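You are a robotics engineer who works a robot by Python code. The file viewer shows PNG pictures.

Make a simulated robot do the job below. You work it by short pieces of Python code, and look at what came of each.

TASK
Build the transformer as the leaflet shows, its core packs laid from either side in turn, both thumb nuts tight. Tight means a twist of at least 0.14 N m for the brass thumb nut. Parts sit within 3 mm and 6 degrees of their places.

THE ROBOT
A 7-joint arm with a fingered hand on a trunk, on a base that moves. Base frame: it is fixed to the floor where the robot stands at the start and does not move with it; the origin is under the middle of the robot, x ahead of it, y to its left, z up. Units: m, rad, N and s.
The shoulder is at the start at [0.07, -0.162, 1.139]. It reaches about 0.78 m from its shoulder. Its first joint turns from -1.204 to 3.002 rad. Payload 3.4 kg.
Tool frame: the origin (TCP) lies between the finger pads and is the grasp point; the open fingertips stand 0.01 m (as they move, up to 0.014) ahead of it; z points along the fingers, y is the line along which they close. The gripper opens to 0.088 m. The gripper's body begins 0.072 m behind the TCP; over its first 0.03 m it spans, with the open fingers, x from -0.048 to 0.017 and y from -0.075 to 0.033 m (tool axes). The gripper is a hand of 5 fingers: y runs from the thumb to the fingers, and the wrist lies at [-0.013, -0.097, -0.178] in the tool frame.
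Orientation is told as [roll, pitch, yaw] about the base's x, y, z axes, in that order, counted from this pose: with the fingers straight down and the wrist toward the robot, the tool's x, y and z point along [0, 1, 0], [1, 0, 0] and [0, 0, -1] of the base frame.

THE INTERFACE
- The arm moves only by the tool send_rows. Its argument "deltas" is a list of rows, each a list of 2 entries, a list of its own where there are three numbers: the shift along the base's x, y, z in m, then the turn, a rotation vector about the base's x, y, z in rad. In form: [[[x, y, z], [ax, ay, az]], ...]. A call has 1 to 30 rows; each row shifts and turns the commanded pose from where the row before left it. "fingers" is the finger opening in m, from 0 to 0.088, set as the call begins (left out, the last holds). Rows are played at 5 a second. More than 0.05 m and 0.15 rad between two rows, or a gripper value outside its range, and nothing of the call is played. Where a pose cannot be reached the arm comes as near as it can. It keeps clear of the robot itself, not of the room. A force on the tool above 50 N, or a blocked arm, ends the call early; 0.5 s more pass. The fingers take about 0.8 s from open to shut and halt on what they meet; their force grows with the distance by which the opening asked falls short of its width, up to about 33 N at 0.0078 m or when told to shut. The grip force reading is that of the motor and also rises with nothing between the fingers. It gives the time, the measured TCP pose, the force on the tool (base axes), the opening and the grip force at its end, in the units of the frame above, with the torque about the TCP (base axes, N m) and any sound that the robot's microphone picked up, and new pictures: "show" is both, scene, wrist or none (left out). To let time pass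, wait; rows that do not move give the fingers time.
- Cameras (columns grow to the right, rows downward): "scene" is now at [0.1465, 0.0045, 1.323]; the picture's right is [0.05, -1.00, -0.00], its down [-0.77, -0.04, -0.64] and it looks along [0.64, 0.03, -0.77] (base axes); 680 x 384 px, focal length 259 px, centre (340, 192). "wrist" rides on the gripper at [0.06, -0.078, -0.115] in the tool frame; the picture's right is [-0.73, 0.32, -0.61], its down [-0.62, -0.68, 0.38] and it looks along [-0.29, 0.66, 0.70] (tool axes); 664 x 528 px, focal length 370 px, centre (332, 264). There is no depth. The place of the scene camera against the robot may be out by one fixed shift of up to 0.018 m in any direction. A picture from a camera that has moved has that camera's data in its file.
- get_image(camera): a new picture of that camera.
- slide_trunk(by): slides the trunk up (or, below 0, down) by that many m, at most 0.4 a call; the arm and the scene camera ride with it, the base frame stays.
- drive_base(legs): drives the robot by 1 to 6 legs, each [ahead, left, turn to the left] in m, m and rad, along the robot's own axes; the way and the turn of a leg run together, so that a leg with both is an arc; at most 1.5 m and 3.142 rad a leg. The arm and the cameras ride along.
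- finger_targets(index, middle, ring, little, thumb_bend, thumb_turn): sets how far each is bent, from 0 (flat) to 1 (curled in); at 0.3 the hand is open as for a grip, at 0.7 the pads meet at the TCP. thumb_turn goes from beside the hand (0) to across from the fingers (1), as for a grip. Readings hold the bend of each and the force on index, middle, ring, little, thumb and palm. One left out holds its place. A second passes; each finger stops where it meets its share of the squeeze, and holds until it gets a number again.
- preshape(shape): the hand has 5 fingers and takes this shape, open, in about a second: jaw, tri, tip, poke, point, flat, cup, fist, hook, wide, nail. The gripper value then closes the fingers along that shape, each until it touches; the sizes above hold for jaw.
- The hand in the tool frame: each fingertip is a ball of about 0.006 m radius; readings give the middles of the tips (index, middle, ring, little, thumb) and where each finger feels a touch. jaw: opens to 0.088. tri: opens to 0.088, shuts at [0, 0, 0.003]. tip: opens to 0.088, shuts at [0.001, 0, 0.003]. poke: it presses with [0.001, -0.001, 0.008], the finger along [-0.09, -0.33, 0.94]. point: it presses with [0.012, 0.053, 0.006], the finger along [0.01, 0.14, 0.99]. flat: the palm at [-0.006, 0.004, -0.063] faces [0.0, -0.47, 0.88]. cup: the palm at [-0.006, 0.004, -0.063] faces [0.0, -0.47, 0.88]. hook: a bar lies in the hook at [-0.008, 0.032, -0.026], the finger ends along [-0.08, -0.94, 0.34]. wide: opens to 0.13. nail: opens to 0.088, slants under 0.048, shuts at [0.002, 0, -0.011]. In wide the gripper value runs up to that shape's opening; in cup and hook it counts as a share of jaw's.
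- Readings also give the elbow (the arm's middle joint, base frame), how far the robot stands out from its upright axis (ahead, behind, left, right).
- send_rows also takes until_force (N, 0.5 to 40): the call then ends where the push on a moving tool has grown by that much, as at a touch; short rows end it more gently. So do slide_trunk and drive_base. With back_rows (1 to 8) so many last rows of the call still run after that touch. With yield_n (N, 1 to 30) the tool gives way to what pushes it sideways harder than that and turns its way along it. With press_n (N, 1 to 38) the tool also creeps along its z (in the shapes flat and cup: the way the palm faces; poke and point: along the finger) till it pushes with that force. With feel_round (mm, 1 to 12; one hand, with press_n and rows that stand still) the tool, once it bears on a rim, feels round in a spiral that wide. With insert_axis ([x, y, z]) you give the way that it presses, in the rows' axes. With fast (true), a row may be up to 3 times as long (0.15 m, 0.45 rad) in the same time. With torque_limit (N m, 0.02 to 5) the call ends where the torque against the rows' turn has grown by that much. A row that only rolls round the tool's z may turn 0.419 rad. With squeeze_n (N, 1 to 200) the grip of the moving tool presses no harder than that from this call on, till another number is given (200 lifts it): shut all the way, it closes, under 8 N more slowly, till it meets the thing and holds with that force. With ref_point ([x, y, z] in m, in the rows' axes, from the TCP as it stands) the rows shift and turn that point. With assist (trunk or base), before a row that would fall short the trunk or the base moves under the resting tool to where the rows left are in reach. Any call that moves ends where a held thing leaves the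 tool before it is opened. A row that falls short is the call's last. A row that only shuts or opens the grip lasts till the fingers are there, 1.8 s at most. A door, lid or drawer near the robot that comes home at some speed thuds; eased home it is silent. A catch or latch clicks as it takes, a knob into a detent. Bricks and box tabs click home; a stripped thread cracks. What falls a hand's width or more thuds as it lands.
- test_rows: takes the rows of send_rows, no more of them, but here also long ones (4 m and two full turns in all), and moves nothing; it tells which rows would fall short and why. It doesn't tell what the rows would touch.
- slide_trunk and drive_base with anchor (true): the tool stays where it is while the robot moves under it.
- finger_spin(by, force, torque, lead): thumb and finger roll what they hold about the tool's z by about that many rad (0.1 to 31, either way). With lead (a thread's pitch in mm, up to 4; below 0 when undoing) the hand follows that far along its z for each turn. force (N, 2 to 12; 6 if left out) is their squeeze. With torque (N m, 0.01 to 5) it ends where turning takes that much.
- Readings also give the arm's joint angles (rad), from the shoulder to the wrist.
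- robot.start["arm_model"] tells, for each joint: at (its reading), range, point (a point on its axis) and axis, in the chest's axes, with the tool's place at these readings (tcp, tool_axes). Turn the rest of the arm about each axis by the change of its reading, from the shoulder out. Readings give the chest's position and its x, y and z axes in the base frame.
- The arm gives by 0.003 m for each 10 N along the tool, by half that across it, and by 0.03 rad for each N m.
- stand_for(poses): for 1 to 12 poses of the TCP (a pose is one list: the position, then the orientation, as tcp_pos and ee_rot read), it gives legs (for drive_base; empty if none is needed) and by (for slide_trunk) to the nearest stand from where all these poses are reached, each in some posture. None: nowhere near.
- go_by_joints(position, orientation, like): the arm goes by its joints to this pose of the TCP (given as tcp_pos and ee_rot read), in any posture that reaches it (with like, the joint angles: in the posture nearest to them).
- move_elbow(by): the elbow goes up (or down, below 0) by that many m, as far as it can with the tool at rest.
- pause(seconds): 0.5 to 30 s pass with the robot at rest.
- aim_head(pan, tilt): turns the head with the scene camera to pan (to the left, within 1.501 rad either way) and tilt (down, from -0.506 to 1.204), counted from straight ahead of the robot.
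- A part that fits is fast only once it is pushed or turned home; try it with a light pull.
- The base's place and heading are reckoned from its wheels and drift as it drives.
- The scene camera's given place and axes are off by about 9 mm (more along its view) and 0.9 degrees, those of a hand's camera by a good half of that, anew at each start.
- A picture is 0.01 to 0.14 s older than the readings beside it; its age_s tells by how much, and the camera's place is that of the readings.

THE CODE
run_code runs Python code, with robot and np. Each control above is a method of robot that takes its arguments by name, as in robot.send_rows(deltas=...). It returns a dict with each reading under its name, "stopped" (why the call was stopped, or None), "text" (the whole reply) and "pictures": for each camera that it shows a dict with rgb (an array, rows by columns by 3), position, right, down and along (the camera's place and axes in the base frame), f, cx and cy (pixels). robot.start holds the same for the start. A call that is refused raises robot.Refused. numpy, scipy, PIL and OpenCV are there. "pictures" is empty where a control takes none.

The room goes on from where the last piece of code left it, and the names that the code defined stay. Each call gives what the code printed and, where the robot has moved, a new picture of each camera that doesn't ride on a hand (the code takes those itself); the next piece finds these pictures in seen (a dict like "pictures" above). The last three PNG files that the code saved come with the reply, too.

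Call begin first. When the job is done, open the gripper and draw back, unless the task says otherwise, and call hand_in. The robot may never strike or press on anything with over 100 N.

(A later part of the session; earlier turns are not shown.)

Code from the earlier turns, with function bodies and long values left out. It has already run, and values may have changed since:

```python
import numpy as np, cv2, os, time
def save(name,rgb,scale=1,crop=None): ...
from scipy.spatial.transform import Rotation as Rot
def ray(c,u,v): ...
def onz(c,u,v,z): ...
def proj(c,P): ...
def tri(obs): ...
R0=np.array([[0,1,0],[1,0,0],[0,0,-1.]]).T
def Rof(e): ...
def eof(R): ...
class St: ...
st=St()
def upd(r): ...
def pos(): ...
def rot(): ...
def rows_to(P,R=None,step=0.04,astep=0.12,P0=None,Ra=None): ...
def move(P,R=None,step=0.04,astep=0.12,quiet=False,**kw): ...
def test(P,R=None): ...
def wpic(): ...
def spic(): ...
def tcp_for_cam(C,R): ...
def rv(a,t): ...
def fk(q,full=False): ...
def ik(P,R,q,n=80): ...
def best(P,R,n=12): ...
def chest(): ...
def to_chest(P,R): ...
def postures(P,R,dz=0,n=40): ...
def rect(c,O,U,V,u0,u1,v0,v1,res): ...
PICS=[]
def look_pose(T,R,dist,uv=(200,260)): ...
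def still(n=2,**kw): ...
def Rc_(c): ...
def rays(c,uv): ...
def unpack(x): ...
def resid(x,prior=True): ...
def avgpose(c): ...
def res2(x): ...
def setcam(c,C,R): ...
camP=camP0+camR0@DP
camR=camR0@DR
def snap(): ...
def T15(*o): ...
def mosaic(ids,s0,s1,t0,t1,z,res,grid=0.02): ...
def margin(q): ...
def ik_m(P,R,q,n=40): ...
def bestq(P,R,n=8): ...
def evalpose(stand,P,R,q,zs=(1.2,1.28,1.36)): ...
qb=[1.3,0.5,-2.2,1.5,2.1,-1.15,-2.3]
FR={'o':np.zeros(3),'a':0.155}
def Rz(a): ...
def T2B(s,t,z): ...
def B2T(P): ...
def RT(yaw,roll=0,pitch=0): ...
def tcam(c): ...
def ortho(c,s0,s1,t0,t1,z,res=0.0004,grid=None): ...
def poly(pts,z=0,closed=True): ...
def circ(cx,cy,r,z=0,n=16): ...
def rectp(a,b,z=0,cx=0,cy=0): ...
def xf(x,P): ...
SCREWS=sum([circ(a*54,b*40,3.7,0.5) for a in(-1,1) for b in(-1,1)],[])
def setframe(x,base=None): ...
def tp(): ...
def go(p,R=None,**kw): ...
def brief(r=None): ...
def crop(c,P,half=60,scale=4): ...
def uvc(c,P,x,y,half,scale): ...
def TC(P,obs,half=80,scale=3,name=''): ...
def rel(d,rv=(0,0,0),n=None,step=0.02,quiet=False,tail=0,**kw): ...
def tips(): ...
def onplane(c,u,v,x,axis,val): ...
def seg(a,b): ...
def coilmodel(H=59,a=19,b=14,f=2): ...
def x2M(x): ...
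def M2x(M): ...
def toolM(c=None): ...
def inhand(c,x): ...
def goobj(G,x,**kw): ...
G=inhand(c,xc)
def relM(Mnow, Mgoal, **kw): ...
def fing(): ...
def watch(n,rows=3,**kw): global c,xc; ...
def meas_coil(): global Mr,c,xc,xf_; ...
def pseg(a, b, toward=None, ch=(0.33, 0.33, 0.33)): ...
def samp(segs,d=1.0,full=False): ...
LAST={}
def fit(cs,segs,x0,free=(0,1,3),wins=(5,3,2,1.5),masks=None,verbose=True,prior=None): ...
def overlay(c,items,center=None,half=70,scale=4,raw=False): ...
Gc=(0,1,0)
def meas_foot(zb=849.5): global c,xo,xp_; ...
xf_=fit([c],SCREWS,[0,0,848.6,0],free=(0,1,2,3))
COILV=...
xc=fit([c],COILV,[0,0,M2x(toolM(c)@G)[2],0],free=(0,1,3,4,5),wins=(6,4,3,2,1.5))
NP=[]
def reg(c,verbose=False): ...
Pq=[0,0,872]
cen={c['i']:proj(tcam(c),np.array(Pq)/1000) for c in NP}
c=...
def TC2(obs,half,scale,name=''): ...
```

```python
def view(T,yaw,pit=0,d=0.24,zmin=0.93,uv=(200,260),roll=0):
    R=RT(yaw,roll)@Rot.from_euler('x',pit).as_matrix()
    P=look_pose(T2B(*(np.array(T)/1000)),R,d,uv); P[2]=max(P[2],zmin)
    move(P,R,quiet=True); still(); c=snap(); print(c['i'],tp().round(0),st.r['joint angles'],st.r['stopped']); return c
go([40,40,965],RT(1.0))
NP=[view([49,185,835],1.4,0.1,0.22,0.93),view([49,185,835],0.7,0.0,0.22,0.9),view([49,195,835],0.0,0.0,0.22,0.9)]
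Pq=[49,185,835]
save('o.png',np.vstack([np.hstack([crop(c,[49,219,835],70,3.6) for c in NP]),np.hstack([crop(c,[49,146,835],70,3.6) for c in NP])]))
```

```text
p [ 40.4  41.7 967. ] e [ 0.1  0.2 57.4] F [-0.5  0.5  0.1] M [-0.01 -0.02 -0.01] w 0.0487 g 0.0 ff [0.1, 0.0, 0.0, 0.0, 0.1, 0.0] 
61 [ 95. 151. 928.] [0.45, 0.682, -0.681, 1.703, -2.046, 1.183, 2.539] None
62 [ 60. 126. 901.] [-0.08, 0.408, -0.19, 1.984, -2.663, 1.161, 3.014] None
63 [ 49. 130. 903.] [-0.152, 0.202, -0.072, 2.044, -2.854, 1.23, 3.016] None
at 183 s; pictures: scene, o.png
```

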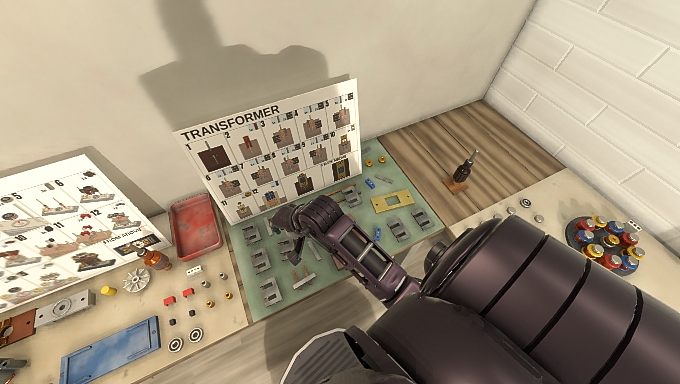

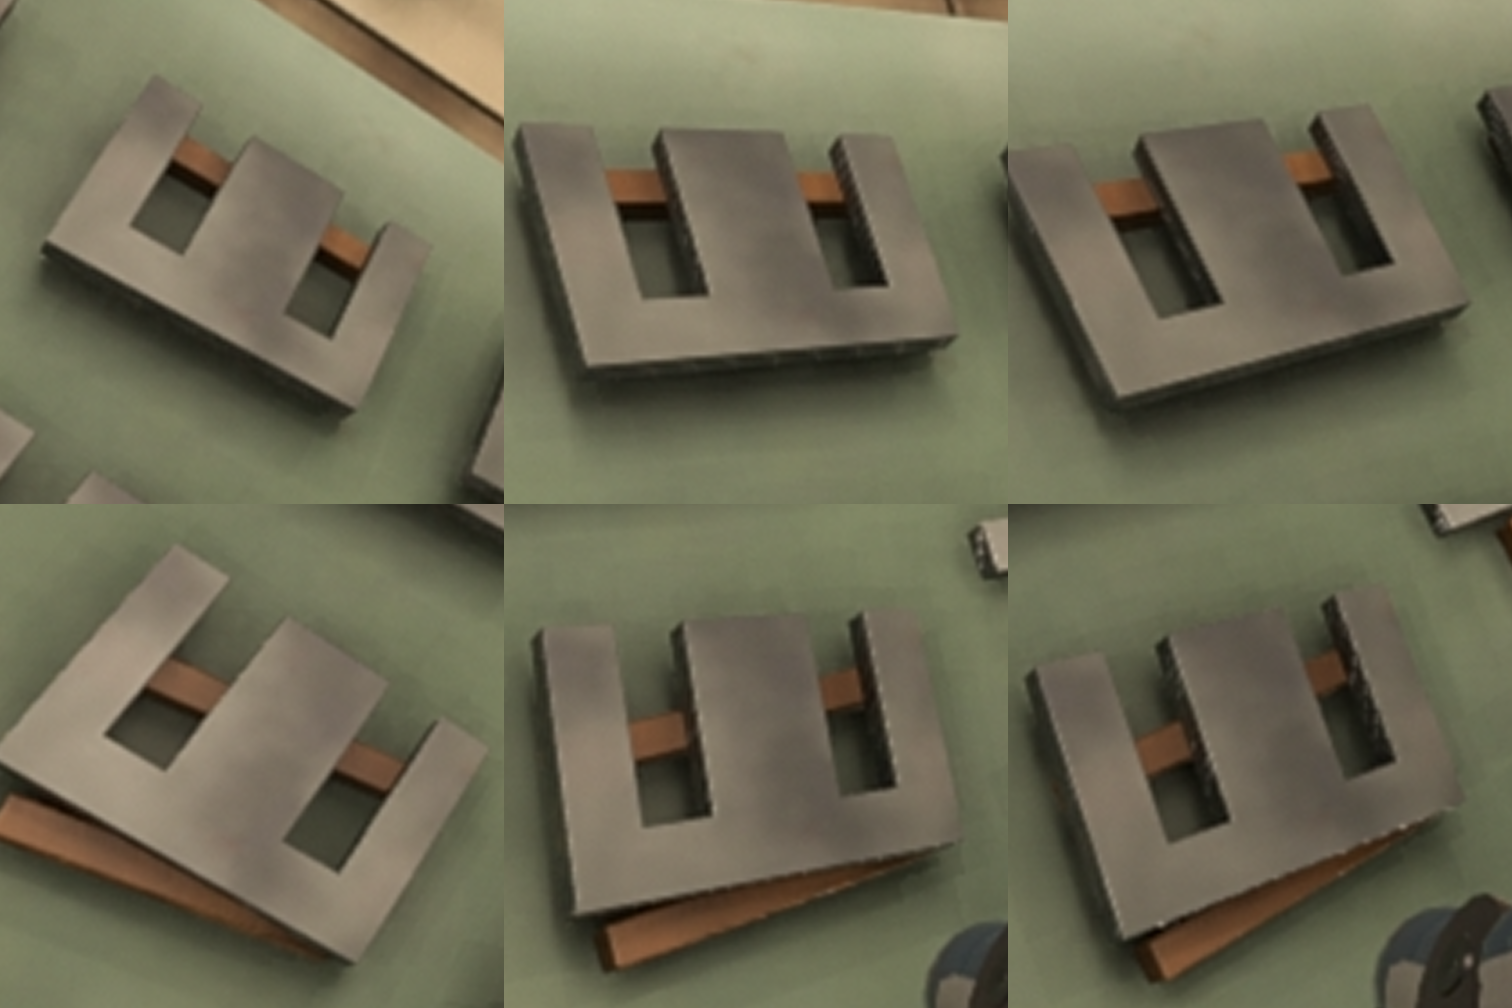

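```python
Bc=(0,-0.3,1.3)
def ppoly(pts,ch=Bc,z=0):
    out=[]
    for i in range(len(pts)):
        a=np.r_[pts[i],z];b=np.r_[pts[(i+1)%len(pts)],z];d=b-a
        out+=pseg(a,b,(-d[1],d[0],0),ch)
    return out
def Emodel(W=30,o=20,m=10,L=40,sp=10):
    y0=-18.33;y1=y0+sp;y2=y0+L
    return ppoly([(-W,y0),(W,y0),(W,y2),(o,y2),(o,y1),(m,y1),(m,y2),(-m,y2),(-m,y1),(-o,y1),(-o,y2),(-W,y2)])
EM=Emodel(); IM=ppoly([(-30,-5),(30,-5),(30,5),(-30,5)])
xe=fit(NP,EM,[49,217.5,837,0],free=range(6),wins=(6,4,3,2,1.5))
for c in NP: fit([c],EM,xe,free=(0,1,2,3))
x4=fit(NP,EM,[49,144,836,-8,10,0],free=range(6),wins=(8,6,4,3,2,1.5))
# per-edge offsets
c=NP[1]; x=fit([c],EM,xe,free=(0,1,3),verbose=False)
for sg in EM:
    ax=0 if abs(sg[0][0]-sg[1][0])<1e-6 else 1
    print(sg[0][:2],sg[1][:2],[round(fit([c],[sg],fit([c],EM,xe,free=(0,1,3),verbose=False),free=(ax,),wins=(2,1.5),verbose=False)[ax]-fit([c],EM,xe,free=(0,1,3),verbose=False)[ax],2) for c in NP])
save('o.png',np.vstack([np.hstack([overlay(c,[(EM,xe)],half=70,scale=3.6) for c in NP]),np.hstack([overlay(c,[(EM,x4)],half=70,scale=3.6) for c in NP])]))
```

```text
fit [ 48.65 219.14 837.33   0.57   1.67   0.25] med 0.22 inl 0.66
fit [ 48.73 219.   836.11   0.09   1.67   0.25] med 0.1 inl 0.8
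fit [ 48.8  219.2  837.02   0.5    1.67   0.25] med 0.12 inl 0.78
fit [ 48.32 219.26 838.05   0.34   1.67   0.25] med 0.12 inl 0.81
fit [ 49.99 145.74 837.27  -7.81  -0.06   0.  ] med 0.21 inl 0.79
[-30.   -18.33] [ 30.   -18.33] [np.float64(0.01), np.float64(0.02), np.float64(0.0)]
[ 30.   -18.33] [30.   21.67] [np.float64(-0.17), np.float64(0.08), np.float64(0.31)]
numpy/_core/fromnumeric.py:3860: RuntimeWarning: Mean of empty slice.
  return _methods._mean(a, axis=axis, dtype=dtype,
numpy/_core/_methods.py:144: RuntimeWarning: invalid value encountered in scalar divide
  ret = ret.dtype.type(ret / rcount)
[30.   21.67] [20.   21.67] [np.float64(0.0), np.float64(0.0), np.float64(0.0)]
[20.   21.67] [20.   -8.33] [np.float64(-0.05), np.float64(-0.14), np.float64(0.01)]
[20.   -8.33] [10.   -8.33] [np.float64(-0.05), np.float64(-0.11), np.float64(0.0)]
[10.   -8.33] [10.   21.67] [np.float64(-0.08), np.float64(0.06), np.float64(0.22)]
[10.   21.67] [-10.    21.67] [np.float64(0.0), np.float64(0.69), np.float64(0.0)]
[-10.    21.67] [-10.    -8.33] [np.float64(0.1), np.float64(-0.03), np.float64(-0.04)]
[-10.    -8.33] [-20.    -8.33] [np.float64(-0.06), np.float64(-0.04), np.float64(-0.01)]
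[-20.    -8.33] [-20.    21.67] [np.float64(-0.03), np.float64(-0.02), np.float64(-0.02)]
[-20.    21.67] [-30.    21.67] [np.float64(0.0), np.float64(0.88), np.float64(0.0)]
[-30.    21.67] [-30.   -18.33] [np.float64(0.21), np.float64(0.04), np.float64(-0.04)]
at 183 s; pictures: o.png
```

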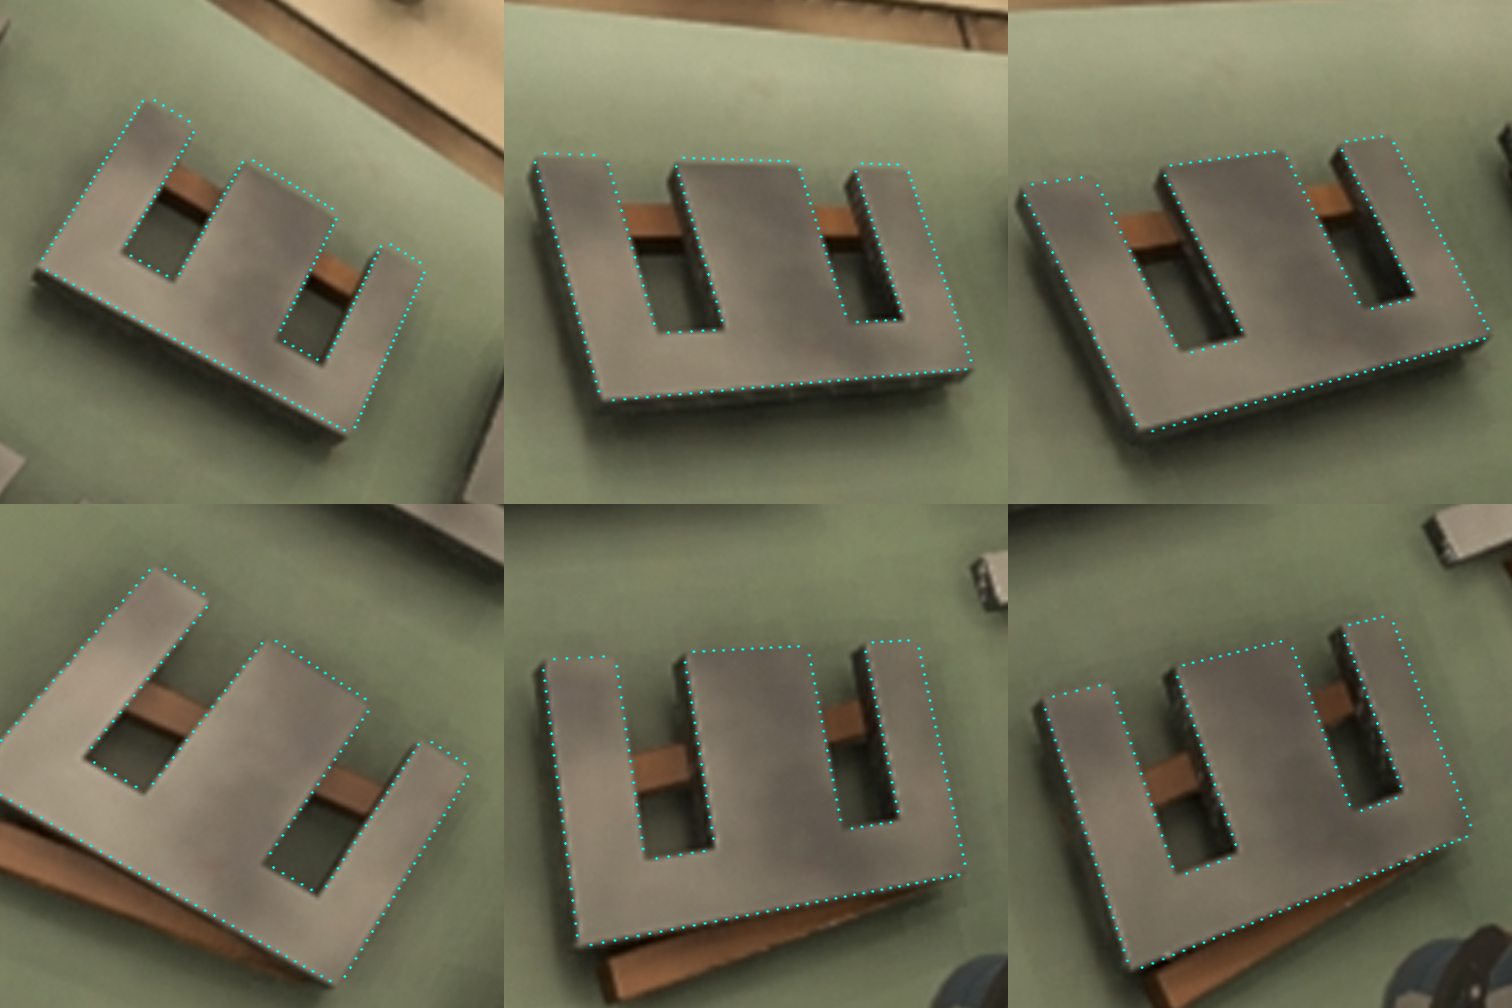

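```python
def qnow(): return np.array(st.r['joint angles'])
def fkT(q,dz=0):
    c,A=chest(); p_,R_,ps,ax=fk(q,True)
    return B2T(c+A@p_+[0,0,dz])*1000, Rz(FR['a']).T@A@R_, B2T(c+ps@A.T+[0,0,dz])*1000
HP=np.array([[0,0,14],[0,62,9],[0,-57,9],[-48,35,-15],[20,40,-60],[60,-83,-125],[80,-100,-130],[-48,-60,-100]],float)
def clear(q):
    p_,R_,ps=fkT(q); pts=np.r_[p_+HP@R_.T]
    arm=np.array([ps[5]+(ps[3]-ps[5])*a for a in(0,.25,.5,.75,1)]+[ps[6]])
    def dl(P):  # distance to the leaflet (plane through s=185,z=827, leaning 14.7 deg; top at z 1135) and the wall
        d=((185-P[:,0])+0.262*(P[:,2]-827))/1.034
        d=np.where(P[:,2]>1135,np.hypot(np.maximum(d,0),P[:,2]-1135),d)
        d=np.where(P[:,1]<-157,np.hypot(np.maximum(d,0),P[:,1]+157),d)
        return np.minimum(d,305-P[:,0])
    return min(dl(pts).min(),dl(arm).min()-50), min(pts[:,2].min(),arm[:,2].min()-55)
def pathcheck(qa,qb):
    v=np.array([clear(qa+(qb-qa)*a) for a in np.linspace(0,1,25)]); return v.min(0).round(0)
def solve(p,R,seed,n=30):
    Pc,Rc=to_chest(T2B(*(np.array(p)/1000)),R); return ik_m(Pc,Rc,np.array(seed,float),n)
print(fkT(qnow())[0],tp(),clear(qnow()))
for p,yaw in (([49,219,900],0),([49,219,840],0),([49,146,840],0),([-35,219,840],0),([0,60,960],0),([0,60,960],1.57),([0,60,960],np.pi),([0,40,860],np.pi)):
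    for seed in ([1.0,0.6,-1.8,2.0,0.3,-1.1,1.7],[-0.15,0.2,-0.07,2.04,0.29,-1.23,-0.125],qb):
        q,ok=solve(p,RT(yaw),seed); print(p,yaw,ok,q.round(2),round(margin(q),2),fkT(q)[2][3].round(0))
```

```text
[ 47.9324 129.3749 899.9098] [ 49.2556 130.0472 902.9   ] (np.float64(97.20997788300178), np.float64(885.9108099982435))
[49, 219, 900] 0 True [ 1.36  0.32 -2.33  1.92  0.44 -1.33  2.38] 0.09 [  35.   26. 1250.]
[49, 219, 900] 0 True [-0.09 -0.19 -0.25  1.92 -0.48 -1.28  0.42] 0.14 [-281.   95. 1028.]
[49, 219, 900] 0 False [ 1.75 -0.34 -2.57  2.12  0.96 -1.35 -3.  ] 0.0 [ -16.  217. 1359.]
[49, 219, 840] 0 True [ 1.11  0.36 -2.19  1.71  0.29 -1.29  2.25] 0.13 [   9.   12. 1185.]
[49, 219, 840] 0 True [-0.06 -0.02 -0.39  1.71 -0.44 -1.15  0.69] 0.27 [-260.   52. 1022.]
[49, 219, 840] 0 False [ 1.5  -0.19 -2.57  2.    0.75 -1.37 -3.  ] 0.0 [   7.  176. 1286.]
[49, 146, 840] 0 True [ 0.9   0.67 -1.92  1.83  0.08 -1.26  2.01] 0.15 [ -33.  -86. 1162.]
[49, 146, 840] 0 True [-0.15  0.09 -0.24  1.83 -0.28 -1.1   0.57] 0.31 [-279.    8. 1022.]
[49, 146, 840] 0 False [ 1.48 -0.12 -2.57  2.09  0.77 -1.41 -3.  ] 0.0 [  15.  158. 1279.]
[-35, 219, 840] 0 True [-0.31 -0.05 -0.45  1.89 -0.59 -1.13  0.74] 0.28 [-337.   42. 1030.]
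[-35, 219, 840] 0 True [-0.32 -0.07 -0.43  1.89 -0.6  -1.11  0.71] 0.3 [-341.   49. 1031.]
[-35, 219, 840] 0 False [ 1.49 -0.37 -2.57  2.07  0.92 -1.41 -3.  ] 0.0 [ -23.  223. 1286.]
[0, 60, 960] 0 True [ 1.15  1.09 -2.08  2.43  0.09 -1.41  1.97] 0.0 [ -61. -187. 1251.]
[0, 60, 960] 0 False [-0.23 -0.4   0.38  2.43 -0.08 -1.41 -0.34] 0.0 [-331.  131. 1045.]
[0, 60, 960] 0 False [ 1.9  -0.23 -2.57  2.51  1.02 -1.41 -3.  ] 0.0 [  -4.  185. 1405.]
[0, 60, 960] 1.57 True [ 0.89  1.31 -1.54  2.06  1.6  -0.58 -0.82] 0.45 [-113. -230. 1265.]
[0, 60, 960] 1.57 True [ 0.86  1.31 -1.5   2.06  1.59 -0.59 -0.82] 0.45 [-114. -230. 1263.]
[0, 60, 960] 1.57 True [ 0.87  1.31 -1.52  2.06  1.6  -0.59 -0.82] 0.45 [-114. -230. 1264.]
[0, 60, 960] 3.141592653589793 True [ 1.55  0.79 -2.27  1.75 -1.07  1.19  0.91] 0.23 [  12. -108. 1309.]
[0, 60, 960] 3.141592653589793 True [ 1.53  0.8  -2.23  1.75  2.05 -1.21 -2.21] 0.2 [   9. -111. 1304.]
[0, 60, 960] 3.141592653589793 True [ 1.54  0.79 -2.26  1.75  2.06 -1.19 -2.22] 0.22 [  11. -109. 1307.]
[0, 40, 860] 3.141592653589793 True [ 1.23  0.73 -2.17  1.45 -1.16  1.13  0.75] 0.28 [   2.  -94. 1234.]
[0, 40, 860] 3.141592653589793 True [ 1.24  0.72 -2.18  1.45  2.   -1.13 -2.39] 0.29 [   3.  -93. 1236.]
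[0, 40, 860] 3.141592653589793 True [ 1.22  0.73 -2.14  1.45  1.97 -1.15 -2.38] 0.27 [   1.  -95. 1232.]
at 183 s; pictures: none, as the robot has not moved
```

```python
go([40,110,965],RT(0.8))
go([10,20,975],RT(0.9)); print(qnow())
q,ok=solve([10,20,975],RT(0.9),[0.9,1.3,-1.5,2.1,1.0,-0.6,0.2]); print(q,ok,pathcheck(qnow(),q))
```

```text
p [ 38.5 108.4 961.7] e [-0.2 -0.3 45.7] F [-0.8  0.3 -0.3] M [-0.02 -0.04 -0.02] w 0.0487 g 0.0 ff [0.0, 0.0, 0.0, 0.0, 0.0, 0.1] 
p [  9.4  19.2 977.1] e [-0.1  0.2 51.7] F [-0.  -0.3 -0.4] M [-0.02  0.02  0.01] w 0.0487 g 0.0 ff [0.1, 0.0, 0.0, 0.0, 0.0, 0.0] 
[-0.377  0.721  0.195  2.248 -2.161  1.216  2.787]
[ 0.5309  1.4841 -1.2632  2.2401  0.6872 -0.4649  0.4741] True [138. 961.]
at 185 s; pictures: scene
```

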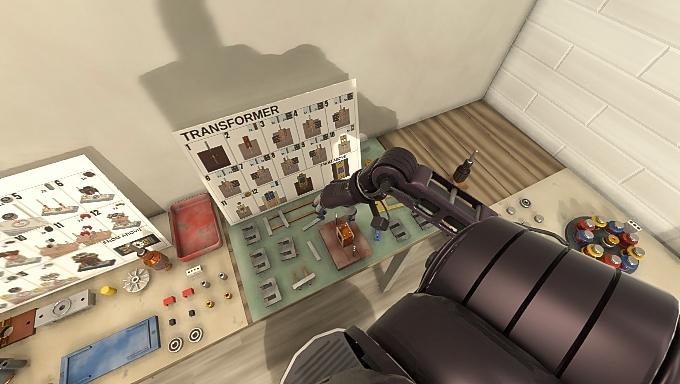

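```python
def gj(p,R,q):
    r=upd(robot.go_by_joints(position=T2B(*(np.array(p)/1000)).tolist(),orientation=eof(R).tolist(),like=[float(a) for a in q])); return r
gj([10,20,975],RT(0.9),q); brief(); print(qnow())
upd(robot.slide_trunk(by=0.04,anchor=True)); brief(); print(qnow(),B2T(chest()[0]))
def plan(wps,q=None,nopt=4):
    # wps: list of (p, yaw, roll); dense IK path from the present pose
    q=qnow() if q is None else q; out=[]
    e=Rot.from_matrix(Rz(FR['a']).T@rot()@R0.T).as_euler('xyz'); y0=e[2] if e[2]>-2 else e[2]+2*np.pi
    cur=np.r_[tp(),y0,e[0]]
    for w_ in wps:
        g=np.r_[w_[0],w_[1],w_[2] if len(w_)>2 else 0]
        n=int(max(1,np.ceil(np.linalg.norm(g[:3]-cur[:3])/25),np.ceil(np.abs(g[3:]-cur[3:]).max()/0.12)))
        for k in range(1,n+1):
            a=cur+(g-cur)*k/n; q,ok=solve(a[:3],RT(a[3],a[4]),q,nopt); out.append((a,q,ok,k==n))
        cur=g
    return out
pl=plan([([30,150,950],0.5),([49,219,880],0)])
for a,q,ok,e in pl: print(a.round(1),q.round(2),ok,round(margin(q),2))
```

```text
p [  8.5  20.2 974.5] e [-0.1  0.1 51.6] F [ 0.1 -0.2 -0.1] M [ 0.03  0.01 -0.03] w 0.0487 g 0.0 ff [0.0, 0.1, 0.1, 0.0, 0.0, 0.0] 
[ 0.539  1.485 -1.276  2.243  0.674 -0.464  0.483]
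p [ 10.2  19.1 974.4] e [ 0.  -0.1 51.6] F [ 0.1 -0.4  0.1] M [0.02 0.02 0.04] w 0.0487 g 0.0 ff [0.0, 0.0, 0.0, 0.0, 0.0, 0.0] 
[ 0.478  1.398 -1.302  2.133  0.539 -0.408  0.546] [-0.37    0.1717  1.3719]
[ 13.5  40.9 970.3   0.8   0. ] [ 0.44  1.33 -1.25  2.16  0.42 -0.52  0.7 ] True 0.36
[ 16.8  62.7 966.3   0.8   0. ] [ 0.52  1.26 -1.33  2.17  0.31 -0.63  0.86] True 0.34
[ 20.1  84.5 962.2   0.7   0. ] [ 0.64  1.18 -1.47  2.18  0.22 -0.74  1.03] True 0.34
[ 23.4 106.4 958.1   0.6   0. ] [ 0.72  1.1  -1.56  2.17  0.16 -0.85  1.17] True 0.34
[ 26.7 128.2 954.1   0.6   0. ] [ 0.8   1.01 -1.65  2.15  0.12 -0.95  1.3 ] True 0.36
[ 30.  150.  950.    0.5   0. ] [ 0.87  0.91 -1.74  2.12  0.11 -1.05  1.43] True 0.37
[ 33.8 163.8 936.    0.4   0. ] [ 0.88  0.82 -1.77  2.06  0.09 -1.13  1.55] True 0.28
[ 37.6 177.6 922.    0.3   0. ] [ 0.92  0.72 -1.85  1.99  0.09 -1.2   1.71] True 0.21
[ 41.4 191.4 908.    0.2   0. ] [ 1.    0.61 -1.98  1.91  0.12 -1.25  1.9 ] True 0.16
[ 45.2 205.2 894.    0.1   0. ] [ 1.07  0.48 -2.1   1.82  0.19 -1.28  2.09] True 0.13
[ 49. 219. 880.   0.   0.] [ 1.12  0.35 -2.21  1.71  0.29 -1.29  2.26] True 0.13
at 190 s; pictures: scene
```

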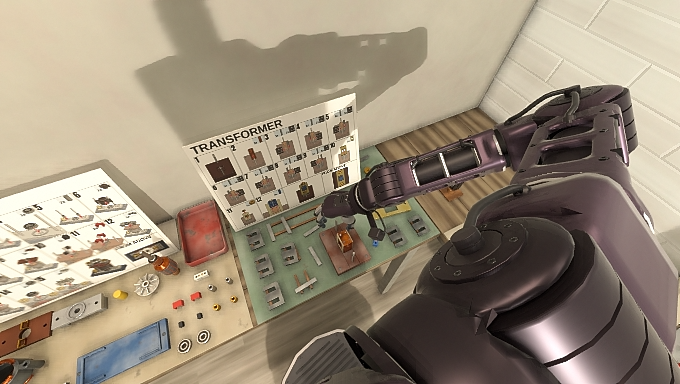

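```python
def run(pl,tol=7):
    assert all(o[2] for o in pl),'IK failed'
    i=-1;qa_=qnow()
    while i<len(pl)-1:
        j=i+1
        while j+1<len(pl):
            k=j+1; dev=0
            for m in range(i+1,k):
                qm=qa_+(pl[k][1]-qa_)*(m-i)/(k-i); p_,R_,_=fkT(qm)
                d=np.linalg.norm(np.array([o[0][:3] for o in pl[max(i,0):k+1]])-p_,axis=1)
                seg_=np.array([o[0][:3] for o in pl[max(i,0):k+1]]); dd=1e9
                for a,b in zip(seg_[:-1],seg_[1:]):
                    v=b-a;u=np.clip((p_-a)@v/(v@v+1e-9),0,1);dd=min(dd,np.linalg.norm(a+u*v-p_))
                dev=max(dev,dd,40*np.arccos(np.clip(R_[:,2]@(Rz(FR['a']).T@RT(pl[m][0][3],pl[m][0][4]))[:,2],-1,1)))
            if dev>tol: break
            j=k
        a,q,ok,_=pl[j]; r=gj(a[:3],RT(a[3],a[4]),q); qa_=qnow(); i=j
        if np.abs(qa_-q).max()>0.25 or r['stopped']: print('posture off',qa_,q,r['stopped'])
        if r['stopped']: raise RuntimeError(r['stopped'])
    brief(); print(qnow())
def travel(*wps): run(plan(wps))
still(1,fingers=0.072,squeeze_n=12)
travel(([30,150,950],0.5),([48.7,219,865],0))
still(); c=snap()
xe=fit([c],EM,[48.7,219.1,837.2,0.4],free=(0,1,3)); fit([c],EM,xe,free=(0,1,2,3)); print(B2T(c['tp'])*1000)
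save('o.png',overlay(c,[(EM,xe)],half=120,scale=3))
```

```text
p [ 48.9 218.8 865.4] e [ 0.3  0.1 -0.3] F [ 0.8  0.5 -0.4] M [-0.01  0.04 -0.01] w 0.0734 g 0.1 ff [0.0, 0.1, 0.0, 0.0, 0.0, 0.1] 
[ 0.969  0.407 -2.032  1.653  0.201 -1.285  2.117]
fit [ 48.34 218.46 837.2    0.17   0.     0.  ] med 0.17 inl 0.84
fit [ 48.02 218.72 837.88   0.19   0.     0.  ] med 0.09 inl 0.84
[ 48.5301 219.6562 865.6283]
at 197 s; pictures: scene, o.png
```

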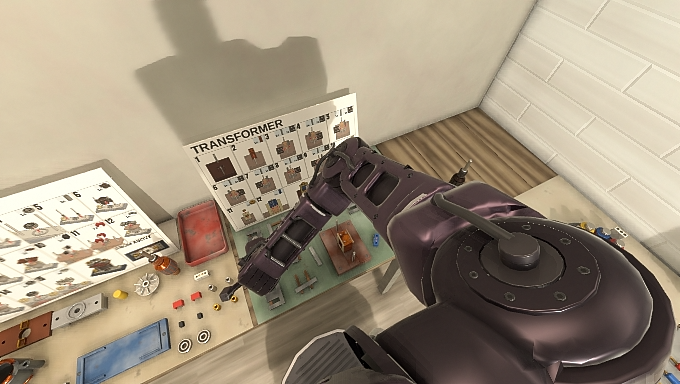

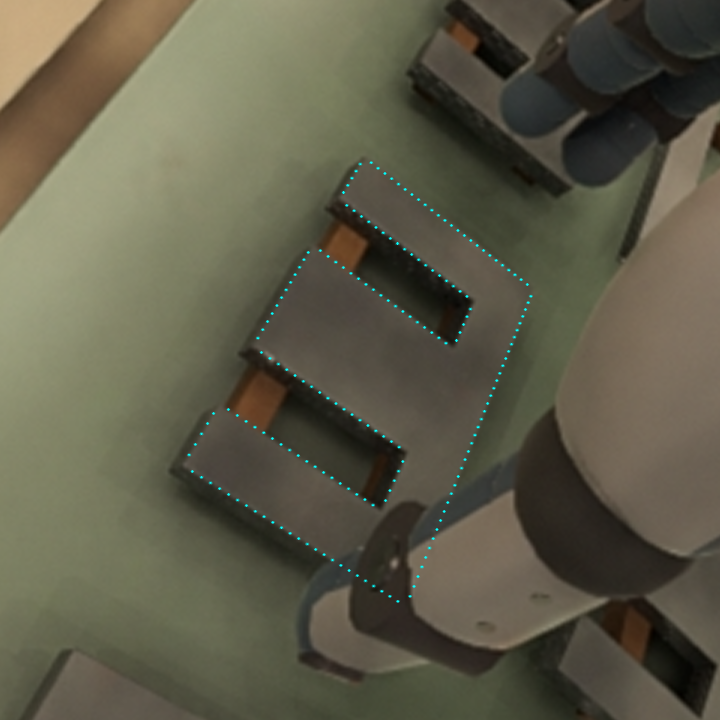

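```python
FLIP=np.array([[0,1,0,0],[1,0,0,0],[0,0,-1,0],[0,0,0,1.]])
def ih(c,x): return M2x(FLIP@inhand(c,x)).round(2)
rel([-0.3,-0.6,-27.6],until_force=4,tail=1)
c=snap(); xe=fit([c],EM,[48.4,218.7,837.5,0.2],free=(0,1,2,3)); print('in hand',ih(c,xe))
still(1,fingers=0.0,squeeze_n=12); still(2); brief(); fing()
c=snap(); xe=fit([c],EM,xe,free=range(6)); print('in hand',ih(c,xe)); G=inhand(c,xe)
rel([0,0,25],n=4,tail=1)
def trackE(model=None,verbose=True):
    global c,xe,G
    c=snap(); xe=fit([c],model or EM,M2x(toolM(c)@G),free=range(6),wins=(5,3,2,1.5),verbose=False); G=inhand(c,xe)
    if verbose: print(st.r['time'],'abs',xe.round(1),'in hand',ih(c,xe),round(LAST['inl'],2))
for k in range(6):
    trackE(); still(4)
save('o.png',overlay(c,[(EM,xe)],half=120,scale=3))
```

```text
p [ 48.6 219.  837.3] e [ 0.3  0.1 -0.1] F [ 0.9  0.1 -0.2] M [-0.03  0.02  0.02] w 0.0734 g 0.1 ff [0.0, 0.1, 0.0, 0.0, 0.0, 0.0] 
fit [ 47.6  218.59 837.63   0.19   0.     0.  ] med 0.13 inl 0.7
in hand [-1.07 -0.02  0.21  0.27 -0.24 -0.13]
p [ 48.7 218.9 837.4] e [ 0.3  0.1 -0.1] F [ 0.4 -0.2  0. ] M [ 0.   -0.04 -0.05] w 0.0571 g 11.9 ff [5.8, 5.5, 0.0, 0.0, 11.1, 0.0] 
tips [[7.3, 31.8, 4.1], [-7.6, 32.2, 2.9], [0.4, -35.4, 2.7]] touch [[7.1, 27.0, 3.9], [-7.1, 27.6, 2.8], None, None, [1.1, -31.8, 3.0]] bend [0.46, 0.46, 1.0, 1.0, 0.43, 0.99]
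fit [ 46.97 218.22 837.01   0.33   0.12  -0.33] med 0.13 inl 0.64
in hand [-1.77 -0.31 -0.55  0.43 -0.12 -0.43]
p [ 49.1 219.5 861.7] e [ 0.3  0.1 -0.1] F [ 0.2 -0.4 -1.4] M [0.04 0.04 0.  ] w 0.0565 g 12.1 ff [6.1, 5.3, 0.0, 0.0, 11.3, 0.0] 
202.1 abs [ 46.8 219.1 861.9   0.3   0.9  -0.1] in hand [-2.29  0.19 -0.36  0.36  0.62 -0.21] 0.57
203.0 abs [ 44.6 221.5 865.3  -1.3  -1.6   2.2] in hand [-4.41  2.43  3.07 -1.26 -1.84  2.05] 0.51
203.9 abs [ 44.7 221.4 865.2  -1.4  -1.6   2.1] in hand [-4.35  2.38  2.97 -1.3  -1.89  1.96] 0.5
204.8 abs [ 44.7 221.4 865.1  -1.3  -1.6   2.1] in hand [-4.31  2.35  2.92 -1.27 -1.84  1.91] 0.51
205.7 abs [ 44.6 221.5 865.3  -1.4  -1.5   2.3] in hand [-4.45  2.45  3.13 -1.29 -1.81  2.1 ] 0.52
206.6 abs [ 44.6 221.5 865.3  -1.4  -1.6   2.2] in hand [-4.44  2.47  3.13 -1.31 -1.9   2.08] 0.52
at 208 s; pictures: scene, o.png
```

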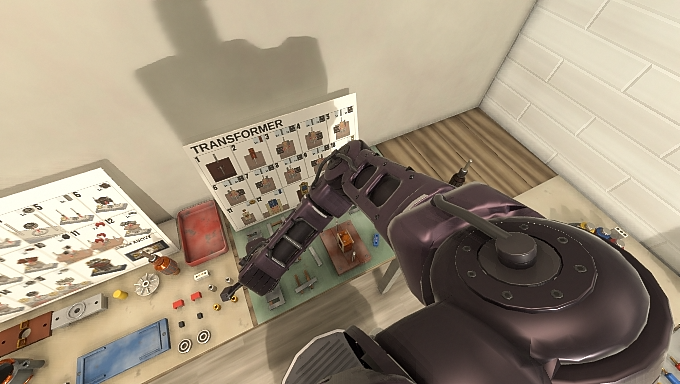

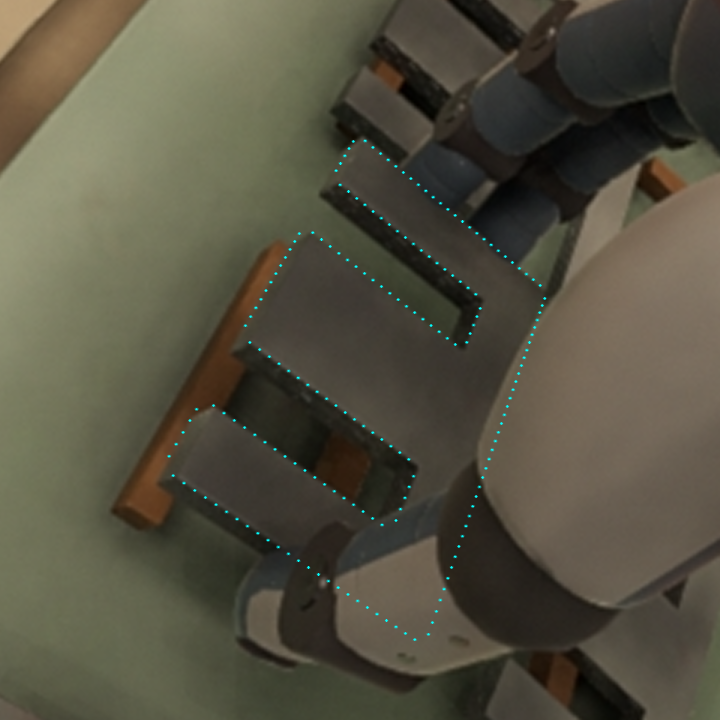

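```python
ce=proj(tcam(c),xf(xe,np.array([a[0] for a in EM]+[a[1] for a in EM]))).mean(0)
pts=np.array([(225,620),(245,562),(295,535),(335,508),(400,492),(432,480),(468,450),(480,395),(510,322),(572,242),(645,190),(720,165),(1500,165),(1500,1200),(225,1200)])/3+ce-120
ME=np.full((528,664),255,np.uint8); cv2.fillPoly(ME,[pts.round().astype(np.int32)],0)
def trackE(model=None,verbose=True,mask=None,prior=(3,3,1.0,3,2,2),wins=(4,3,2,1.5)):
    global c,xe,G
    c=snap(); xe=fit([c],model or EM,M2x(toolM(c)@G),free=range(6),wins=wins,verbose=False,masks=[ME if mask is None else mask],prior=prior); G=inhand(c,xe)
    if verbose: print(st.r['time'],'abs',xe.round(1),'in hand',ih(c,xe),round(LAST['inl'],2))
G=FLIP@x2M([-2,0,-0.3,0.3,0,0])
for k in range(3):
    trackE(); still(2)
save('o.png',overlay(c,[(EM,xe)],half=100,scale=4))
```

```text
207.5 abs [ 46.7 219.3 861.8   0.3   0.9  -0. ] in hand [-2.28  0.2  -0.37  0.42  0.66 -0.2 ] 0.73
208.0 abs [ 46.7 219.2 861.8   0.4   1.   -0.1] in hand [-2.25  0.17 -0.41  0.45  0.77 -0.25] 0.73
208.5 abs [ 46.7 219.2 861.8   0.3   1.   -0.1] in hand [-2.25  0.17 -0.43  0.42  0.77 -0.24] 0.73
at 209 s; pictures: scene, o.png
```

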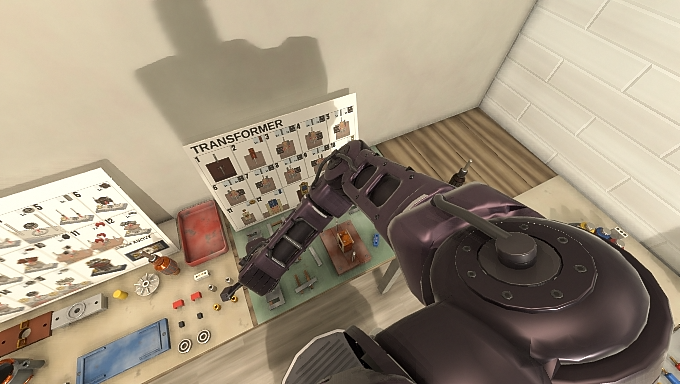

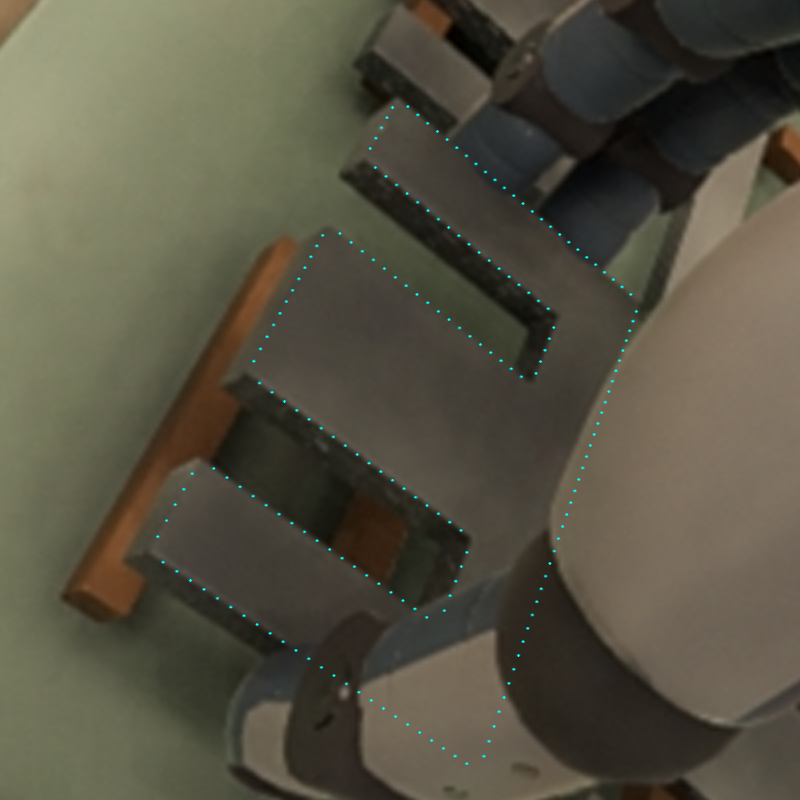

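```python
ce=proj(tcam(c),xf(xe,np.array([a[0] for a in EM]+[a[1] for a in EM]))).mean(0)
def toolray(u,v,x=0):
    d=camR@np.array([(u-332)/369.5,(v-264)/369.5,1]); k=(x/1000-camP[0])/d[0]; return ((camP+k*d)*1000).round(1),round(k*1000/369.5,3)
for n,(a,b),x in (('tip',(275,720),0),('IP',(335,690),7),('MCP',(610,655),0),('MCP',(610,655),5),('meta',(720,480),0),('meta',(720,480),8),('idx DIP',(520,70),13),('idx tip',(490,165),7)):
    print(n,x,toolray(ce[0]-100+a/4,ce[1]-100+b/4,x))
rel([0,0,15],quiet=True)
pl=plan([([35,170,940],0.4),([10,90,955],1.5),([0,70,950],2.6),([-2,58,935],np.pi),([-2,52,880],np.pi)])
print([round(margin(o[1]),2) for o in pl],pl[-1][1],min(clear(o[1])[0] for o in pl))
```

```text
tip 0 (array([ -0. , -35.7,   8.8]), np.float64(0.382))
IP 7 (array([  7. , -39.7, -15.5]), np.float64(0.324))
MCP 0 (array([  0. , -36.7, -40.7]), np.float64(0.288))
MCP 5 (array([  5. , -40.6, -47.8]), np.float64(0.263))
meta 0 (array([  0. , -23.5, -47.7]), np.float64(0.298))
meta 8 (array([  8. , -31.6, -58.1]), np.float64(0.258))
idx DIP 13 (array([13. , 36.2, -7.9]), np.float64(0.468))
idx tip 7 (array([ 7. , 31.2,  2.6]), np.float64(0.483))
[np.float64(0.15), np.float64(0.17), np.float64(0.22), np.float64(0.28), np.float64(0.38), np.float64(0.43), np.float64(0.43), np.float64(0.44), np.float64(0.45), np.float64(0.47), np.float64(0.49), np.float64(0.52), np.float64(0.54), np.float64(0.57), np.float64(0.61), np.float64(0.64), np.float64(0.68), np.float64(0.69), np.float64(0.64), np.float64(0.58), np.float64(0.53), np.float64(0.49), np.float64(0.45), np.float64(0.41), np.float64(0.36), np.float64(0.34), np.float64(0.33), np.float64(0.29), np.float64(0.26), np.float64(0.28), np.float64(0.29), np.float64(0.31)] [ 1.1831  0.6671 -2.1662  1.3742  1.9989 -1.107  -2.4076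] 89.3074589806395
at 210 s; pictures: scene
```

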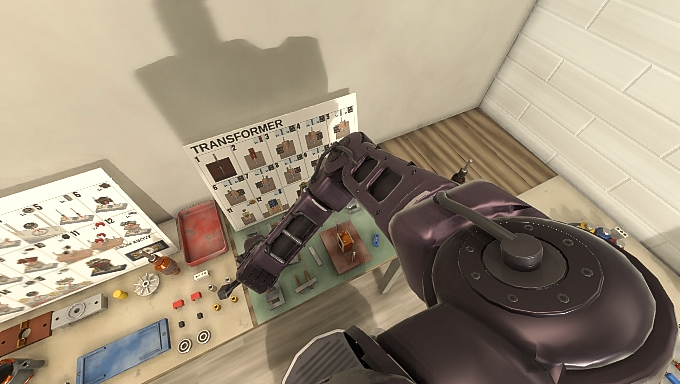

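```python
run(pl); still(); trackE(); print(reg(c,True)); xe=M2x(np.linalg.inv(x2M(c['reg']-[0,0,848.6,0,0,0]))@x2M(xe)); print(xe)
save('o.png',overlay(c,[(EM,xe),(SCREWS,[0,0,848.6,0]),(rectp(38,28),[-0.2,-0.3,900.8,0])],center=(250,290),half=(190,170),scale=3))
```

```text
p [ -0.9  52.6 879.4] e [  0.    0.  179.8] F [ 0.   0.3 -0.5] M [-0.02  0.    0.02] w 0.0535 g 12.2 ff [5.7, 5.5, 0.0, 0.1, 11.3, 0.0] 
[ 1.173  0.668 -2.145  1.377  1.983 -1.115 -2.391]
219.3 abs [   1.1   52.8  878.5 -180.     1.3    0.1] in hand [-1.96 -0.05 -0.84  0.32  1.21  0.1 ] 0.59
fit [  0.96   1.11 848.31  -0.19   0.     0.  ] med 0.27 inl 1.14
[  0.9578   1.1096 848.3053  -0.1852   0.       0.    ]
[  -0.0316   51.7043  878.8071 -179.8119    1.2741    0.1389]
at 219 s; pictures: scene, o.png
```

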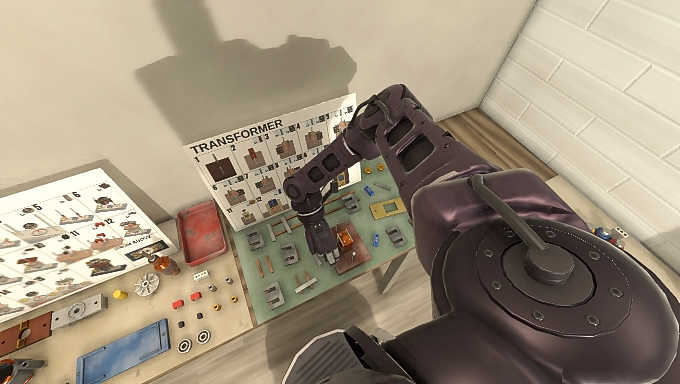

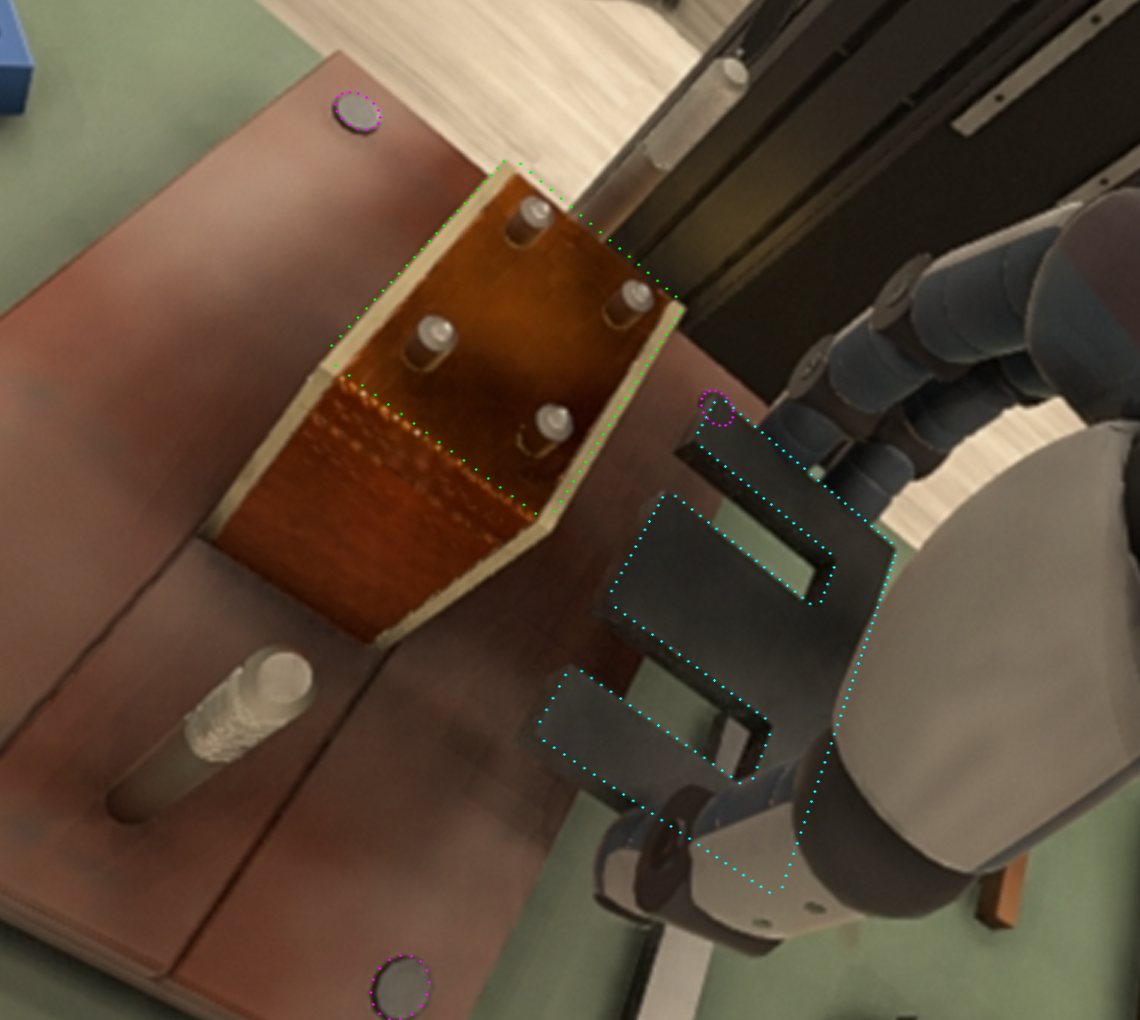

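```python
Bo=(0,0,1)
def pcirc(cx,cy,r,z,ch,n=16,sign=1):
    pts=[(cx+r*np.cos(a),cy+r*np.sin(a)) for a in np.arange(n)*2*np.pi/n]
    return ppoly(pts if sign>0 else pts[::-1],ch,z)
SCR=sum([pcirc(a*54,b*40,3.5,0,(-0.5,0,1.5)) for a in(-1,1) for b in(-1,1)],[])
def coilc(hv=45):
    return (pseg((-19,12,0),(19,12,0),(0,1,0),Bo)+pseg((-19,-12,0),(19,-12,0),(0,-1,0),Bo)+pseg((-19,12,0),(-19,12,-hv),(0,1,0),Bo)+pseg((-19,-12,0),(-19,-12,-hv),(0,-1,0),Bo)
      +pseg((-19,-14,0),(19,-14,0),(0,1,0),Gc)+pseg((-19,-14,0),(-19,-14,-hv),(0,1,0),Gc)+pseg((19,-12,0),(19,12,0),(-1,0,0),(1,0,-1)))
for i,yw in ((58,0),(59,0),(c['i'],180)):
    cc=PICS[i]
    xs=fit([cc],SCR,[0,0,849.5,0],free=(0,1,2,3),wins=(3,2,1.5))
    xk=fit([cc],coilc(),[0,0,900.8,yw],free=(0,1,2,3),wins=(3,2,1.5))
    print('coil-screws',(xk-xs).round(2))
xs=fit([PICS[60]],SCR,[0,0,849.5,0],free=(0,1,2,3),wins=(3,2,1.5))
save('o.png',overlay(c,[(coilc(),xk),(SCR,fit([c],SCR,[0,0,849.5,0],free=(0,1,2,3),wins=(3,2,1.5)))],half=(100,120),scale=4.5))
```

```text
fit [  0.31   0.09 849.57  -0.21   0.     0.  ] med 0.39 inl 0.69
fit [ -2.85   0.12 904.69   0.38   0.     0.  ] med 0.09 inl 1.0
coil-screws [-3.17  0.03 55.12  0.59  0.    0.  ]
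fit [ -0.17  -0.31 849.17   0.01   0.     0.  ] med 0.35 inl 0.78
fit [ -2.31  -1.98 902.91   1.39   0.     0.  ] med 0.23 inl 0.68
coil-screws [-2.14 -1.67 53.74  1.38  0.    0.  ]
fit [  0.01   0.44 849.09   0.1    0.     0.  ] med 0.19 inl 0.52
fit [  2.14  -0.13 902.54 180.64   0.     0.  ] med 0.18 inl 0.9
coil-screws [  2.13  -0.57  53.45 180.53   0.     0.  ]
fit [ -0.52   0.46 849.81   0.25   0.     0.  ] med 0.29 inl 0.67
fit [  0.01   0.44 849.09   0.1    0.     0.  ] med 0.19 inl 0.52
at 219 s; pictures: o.png
```

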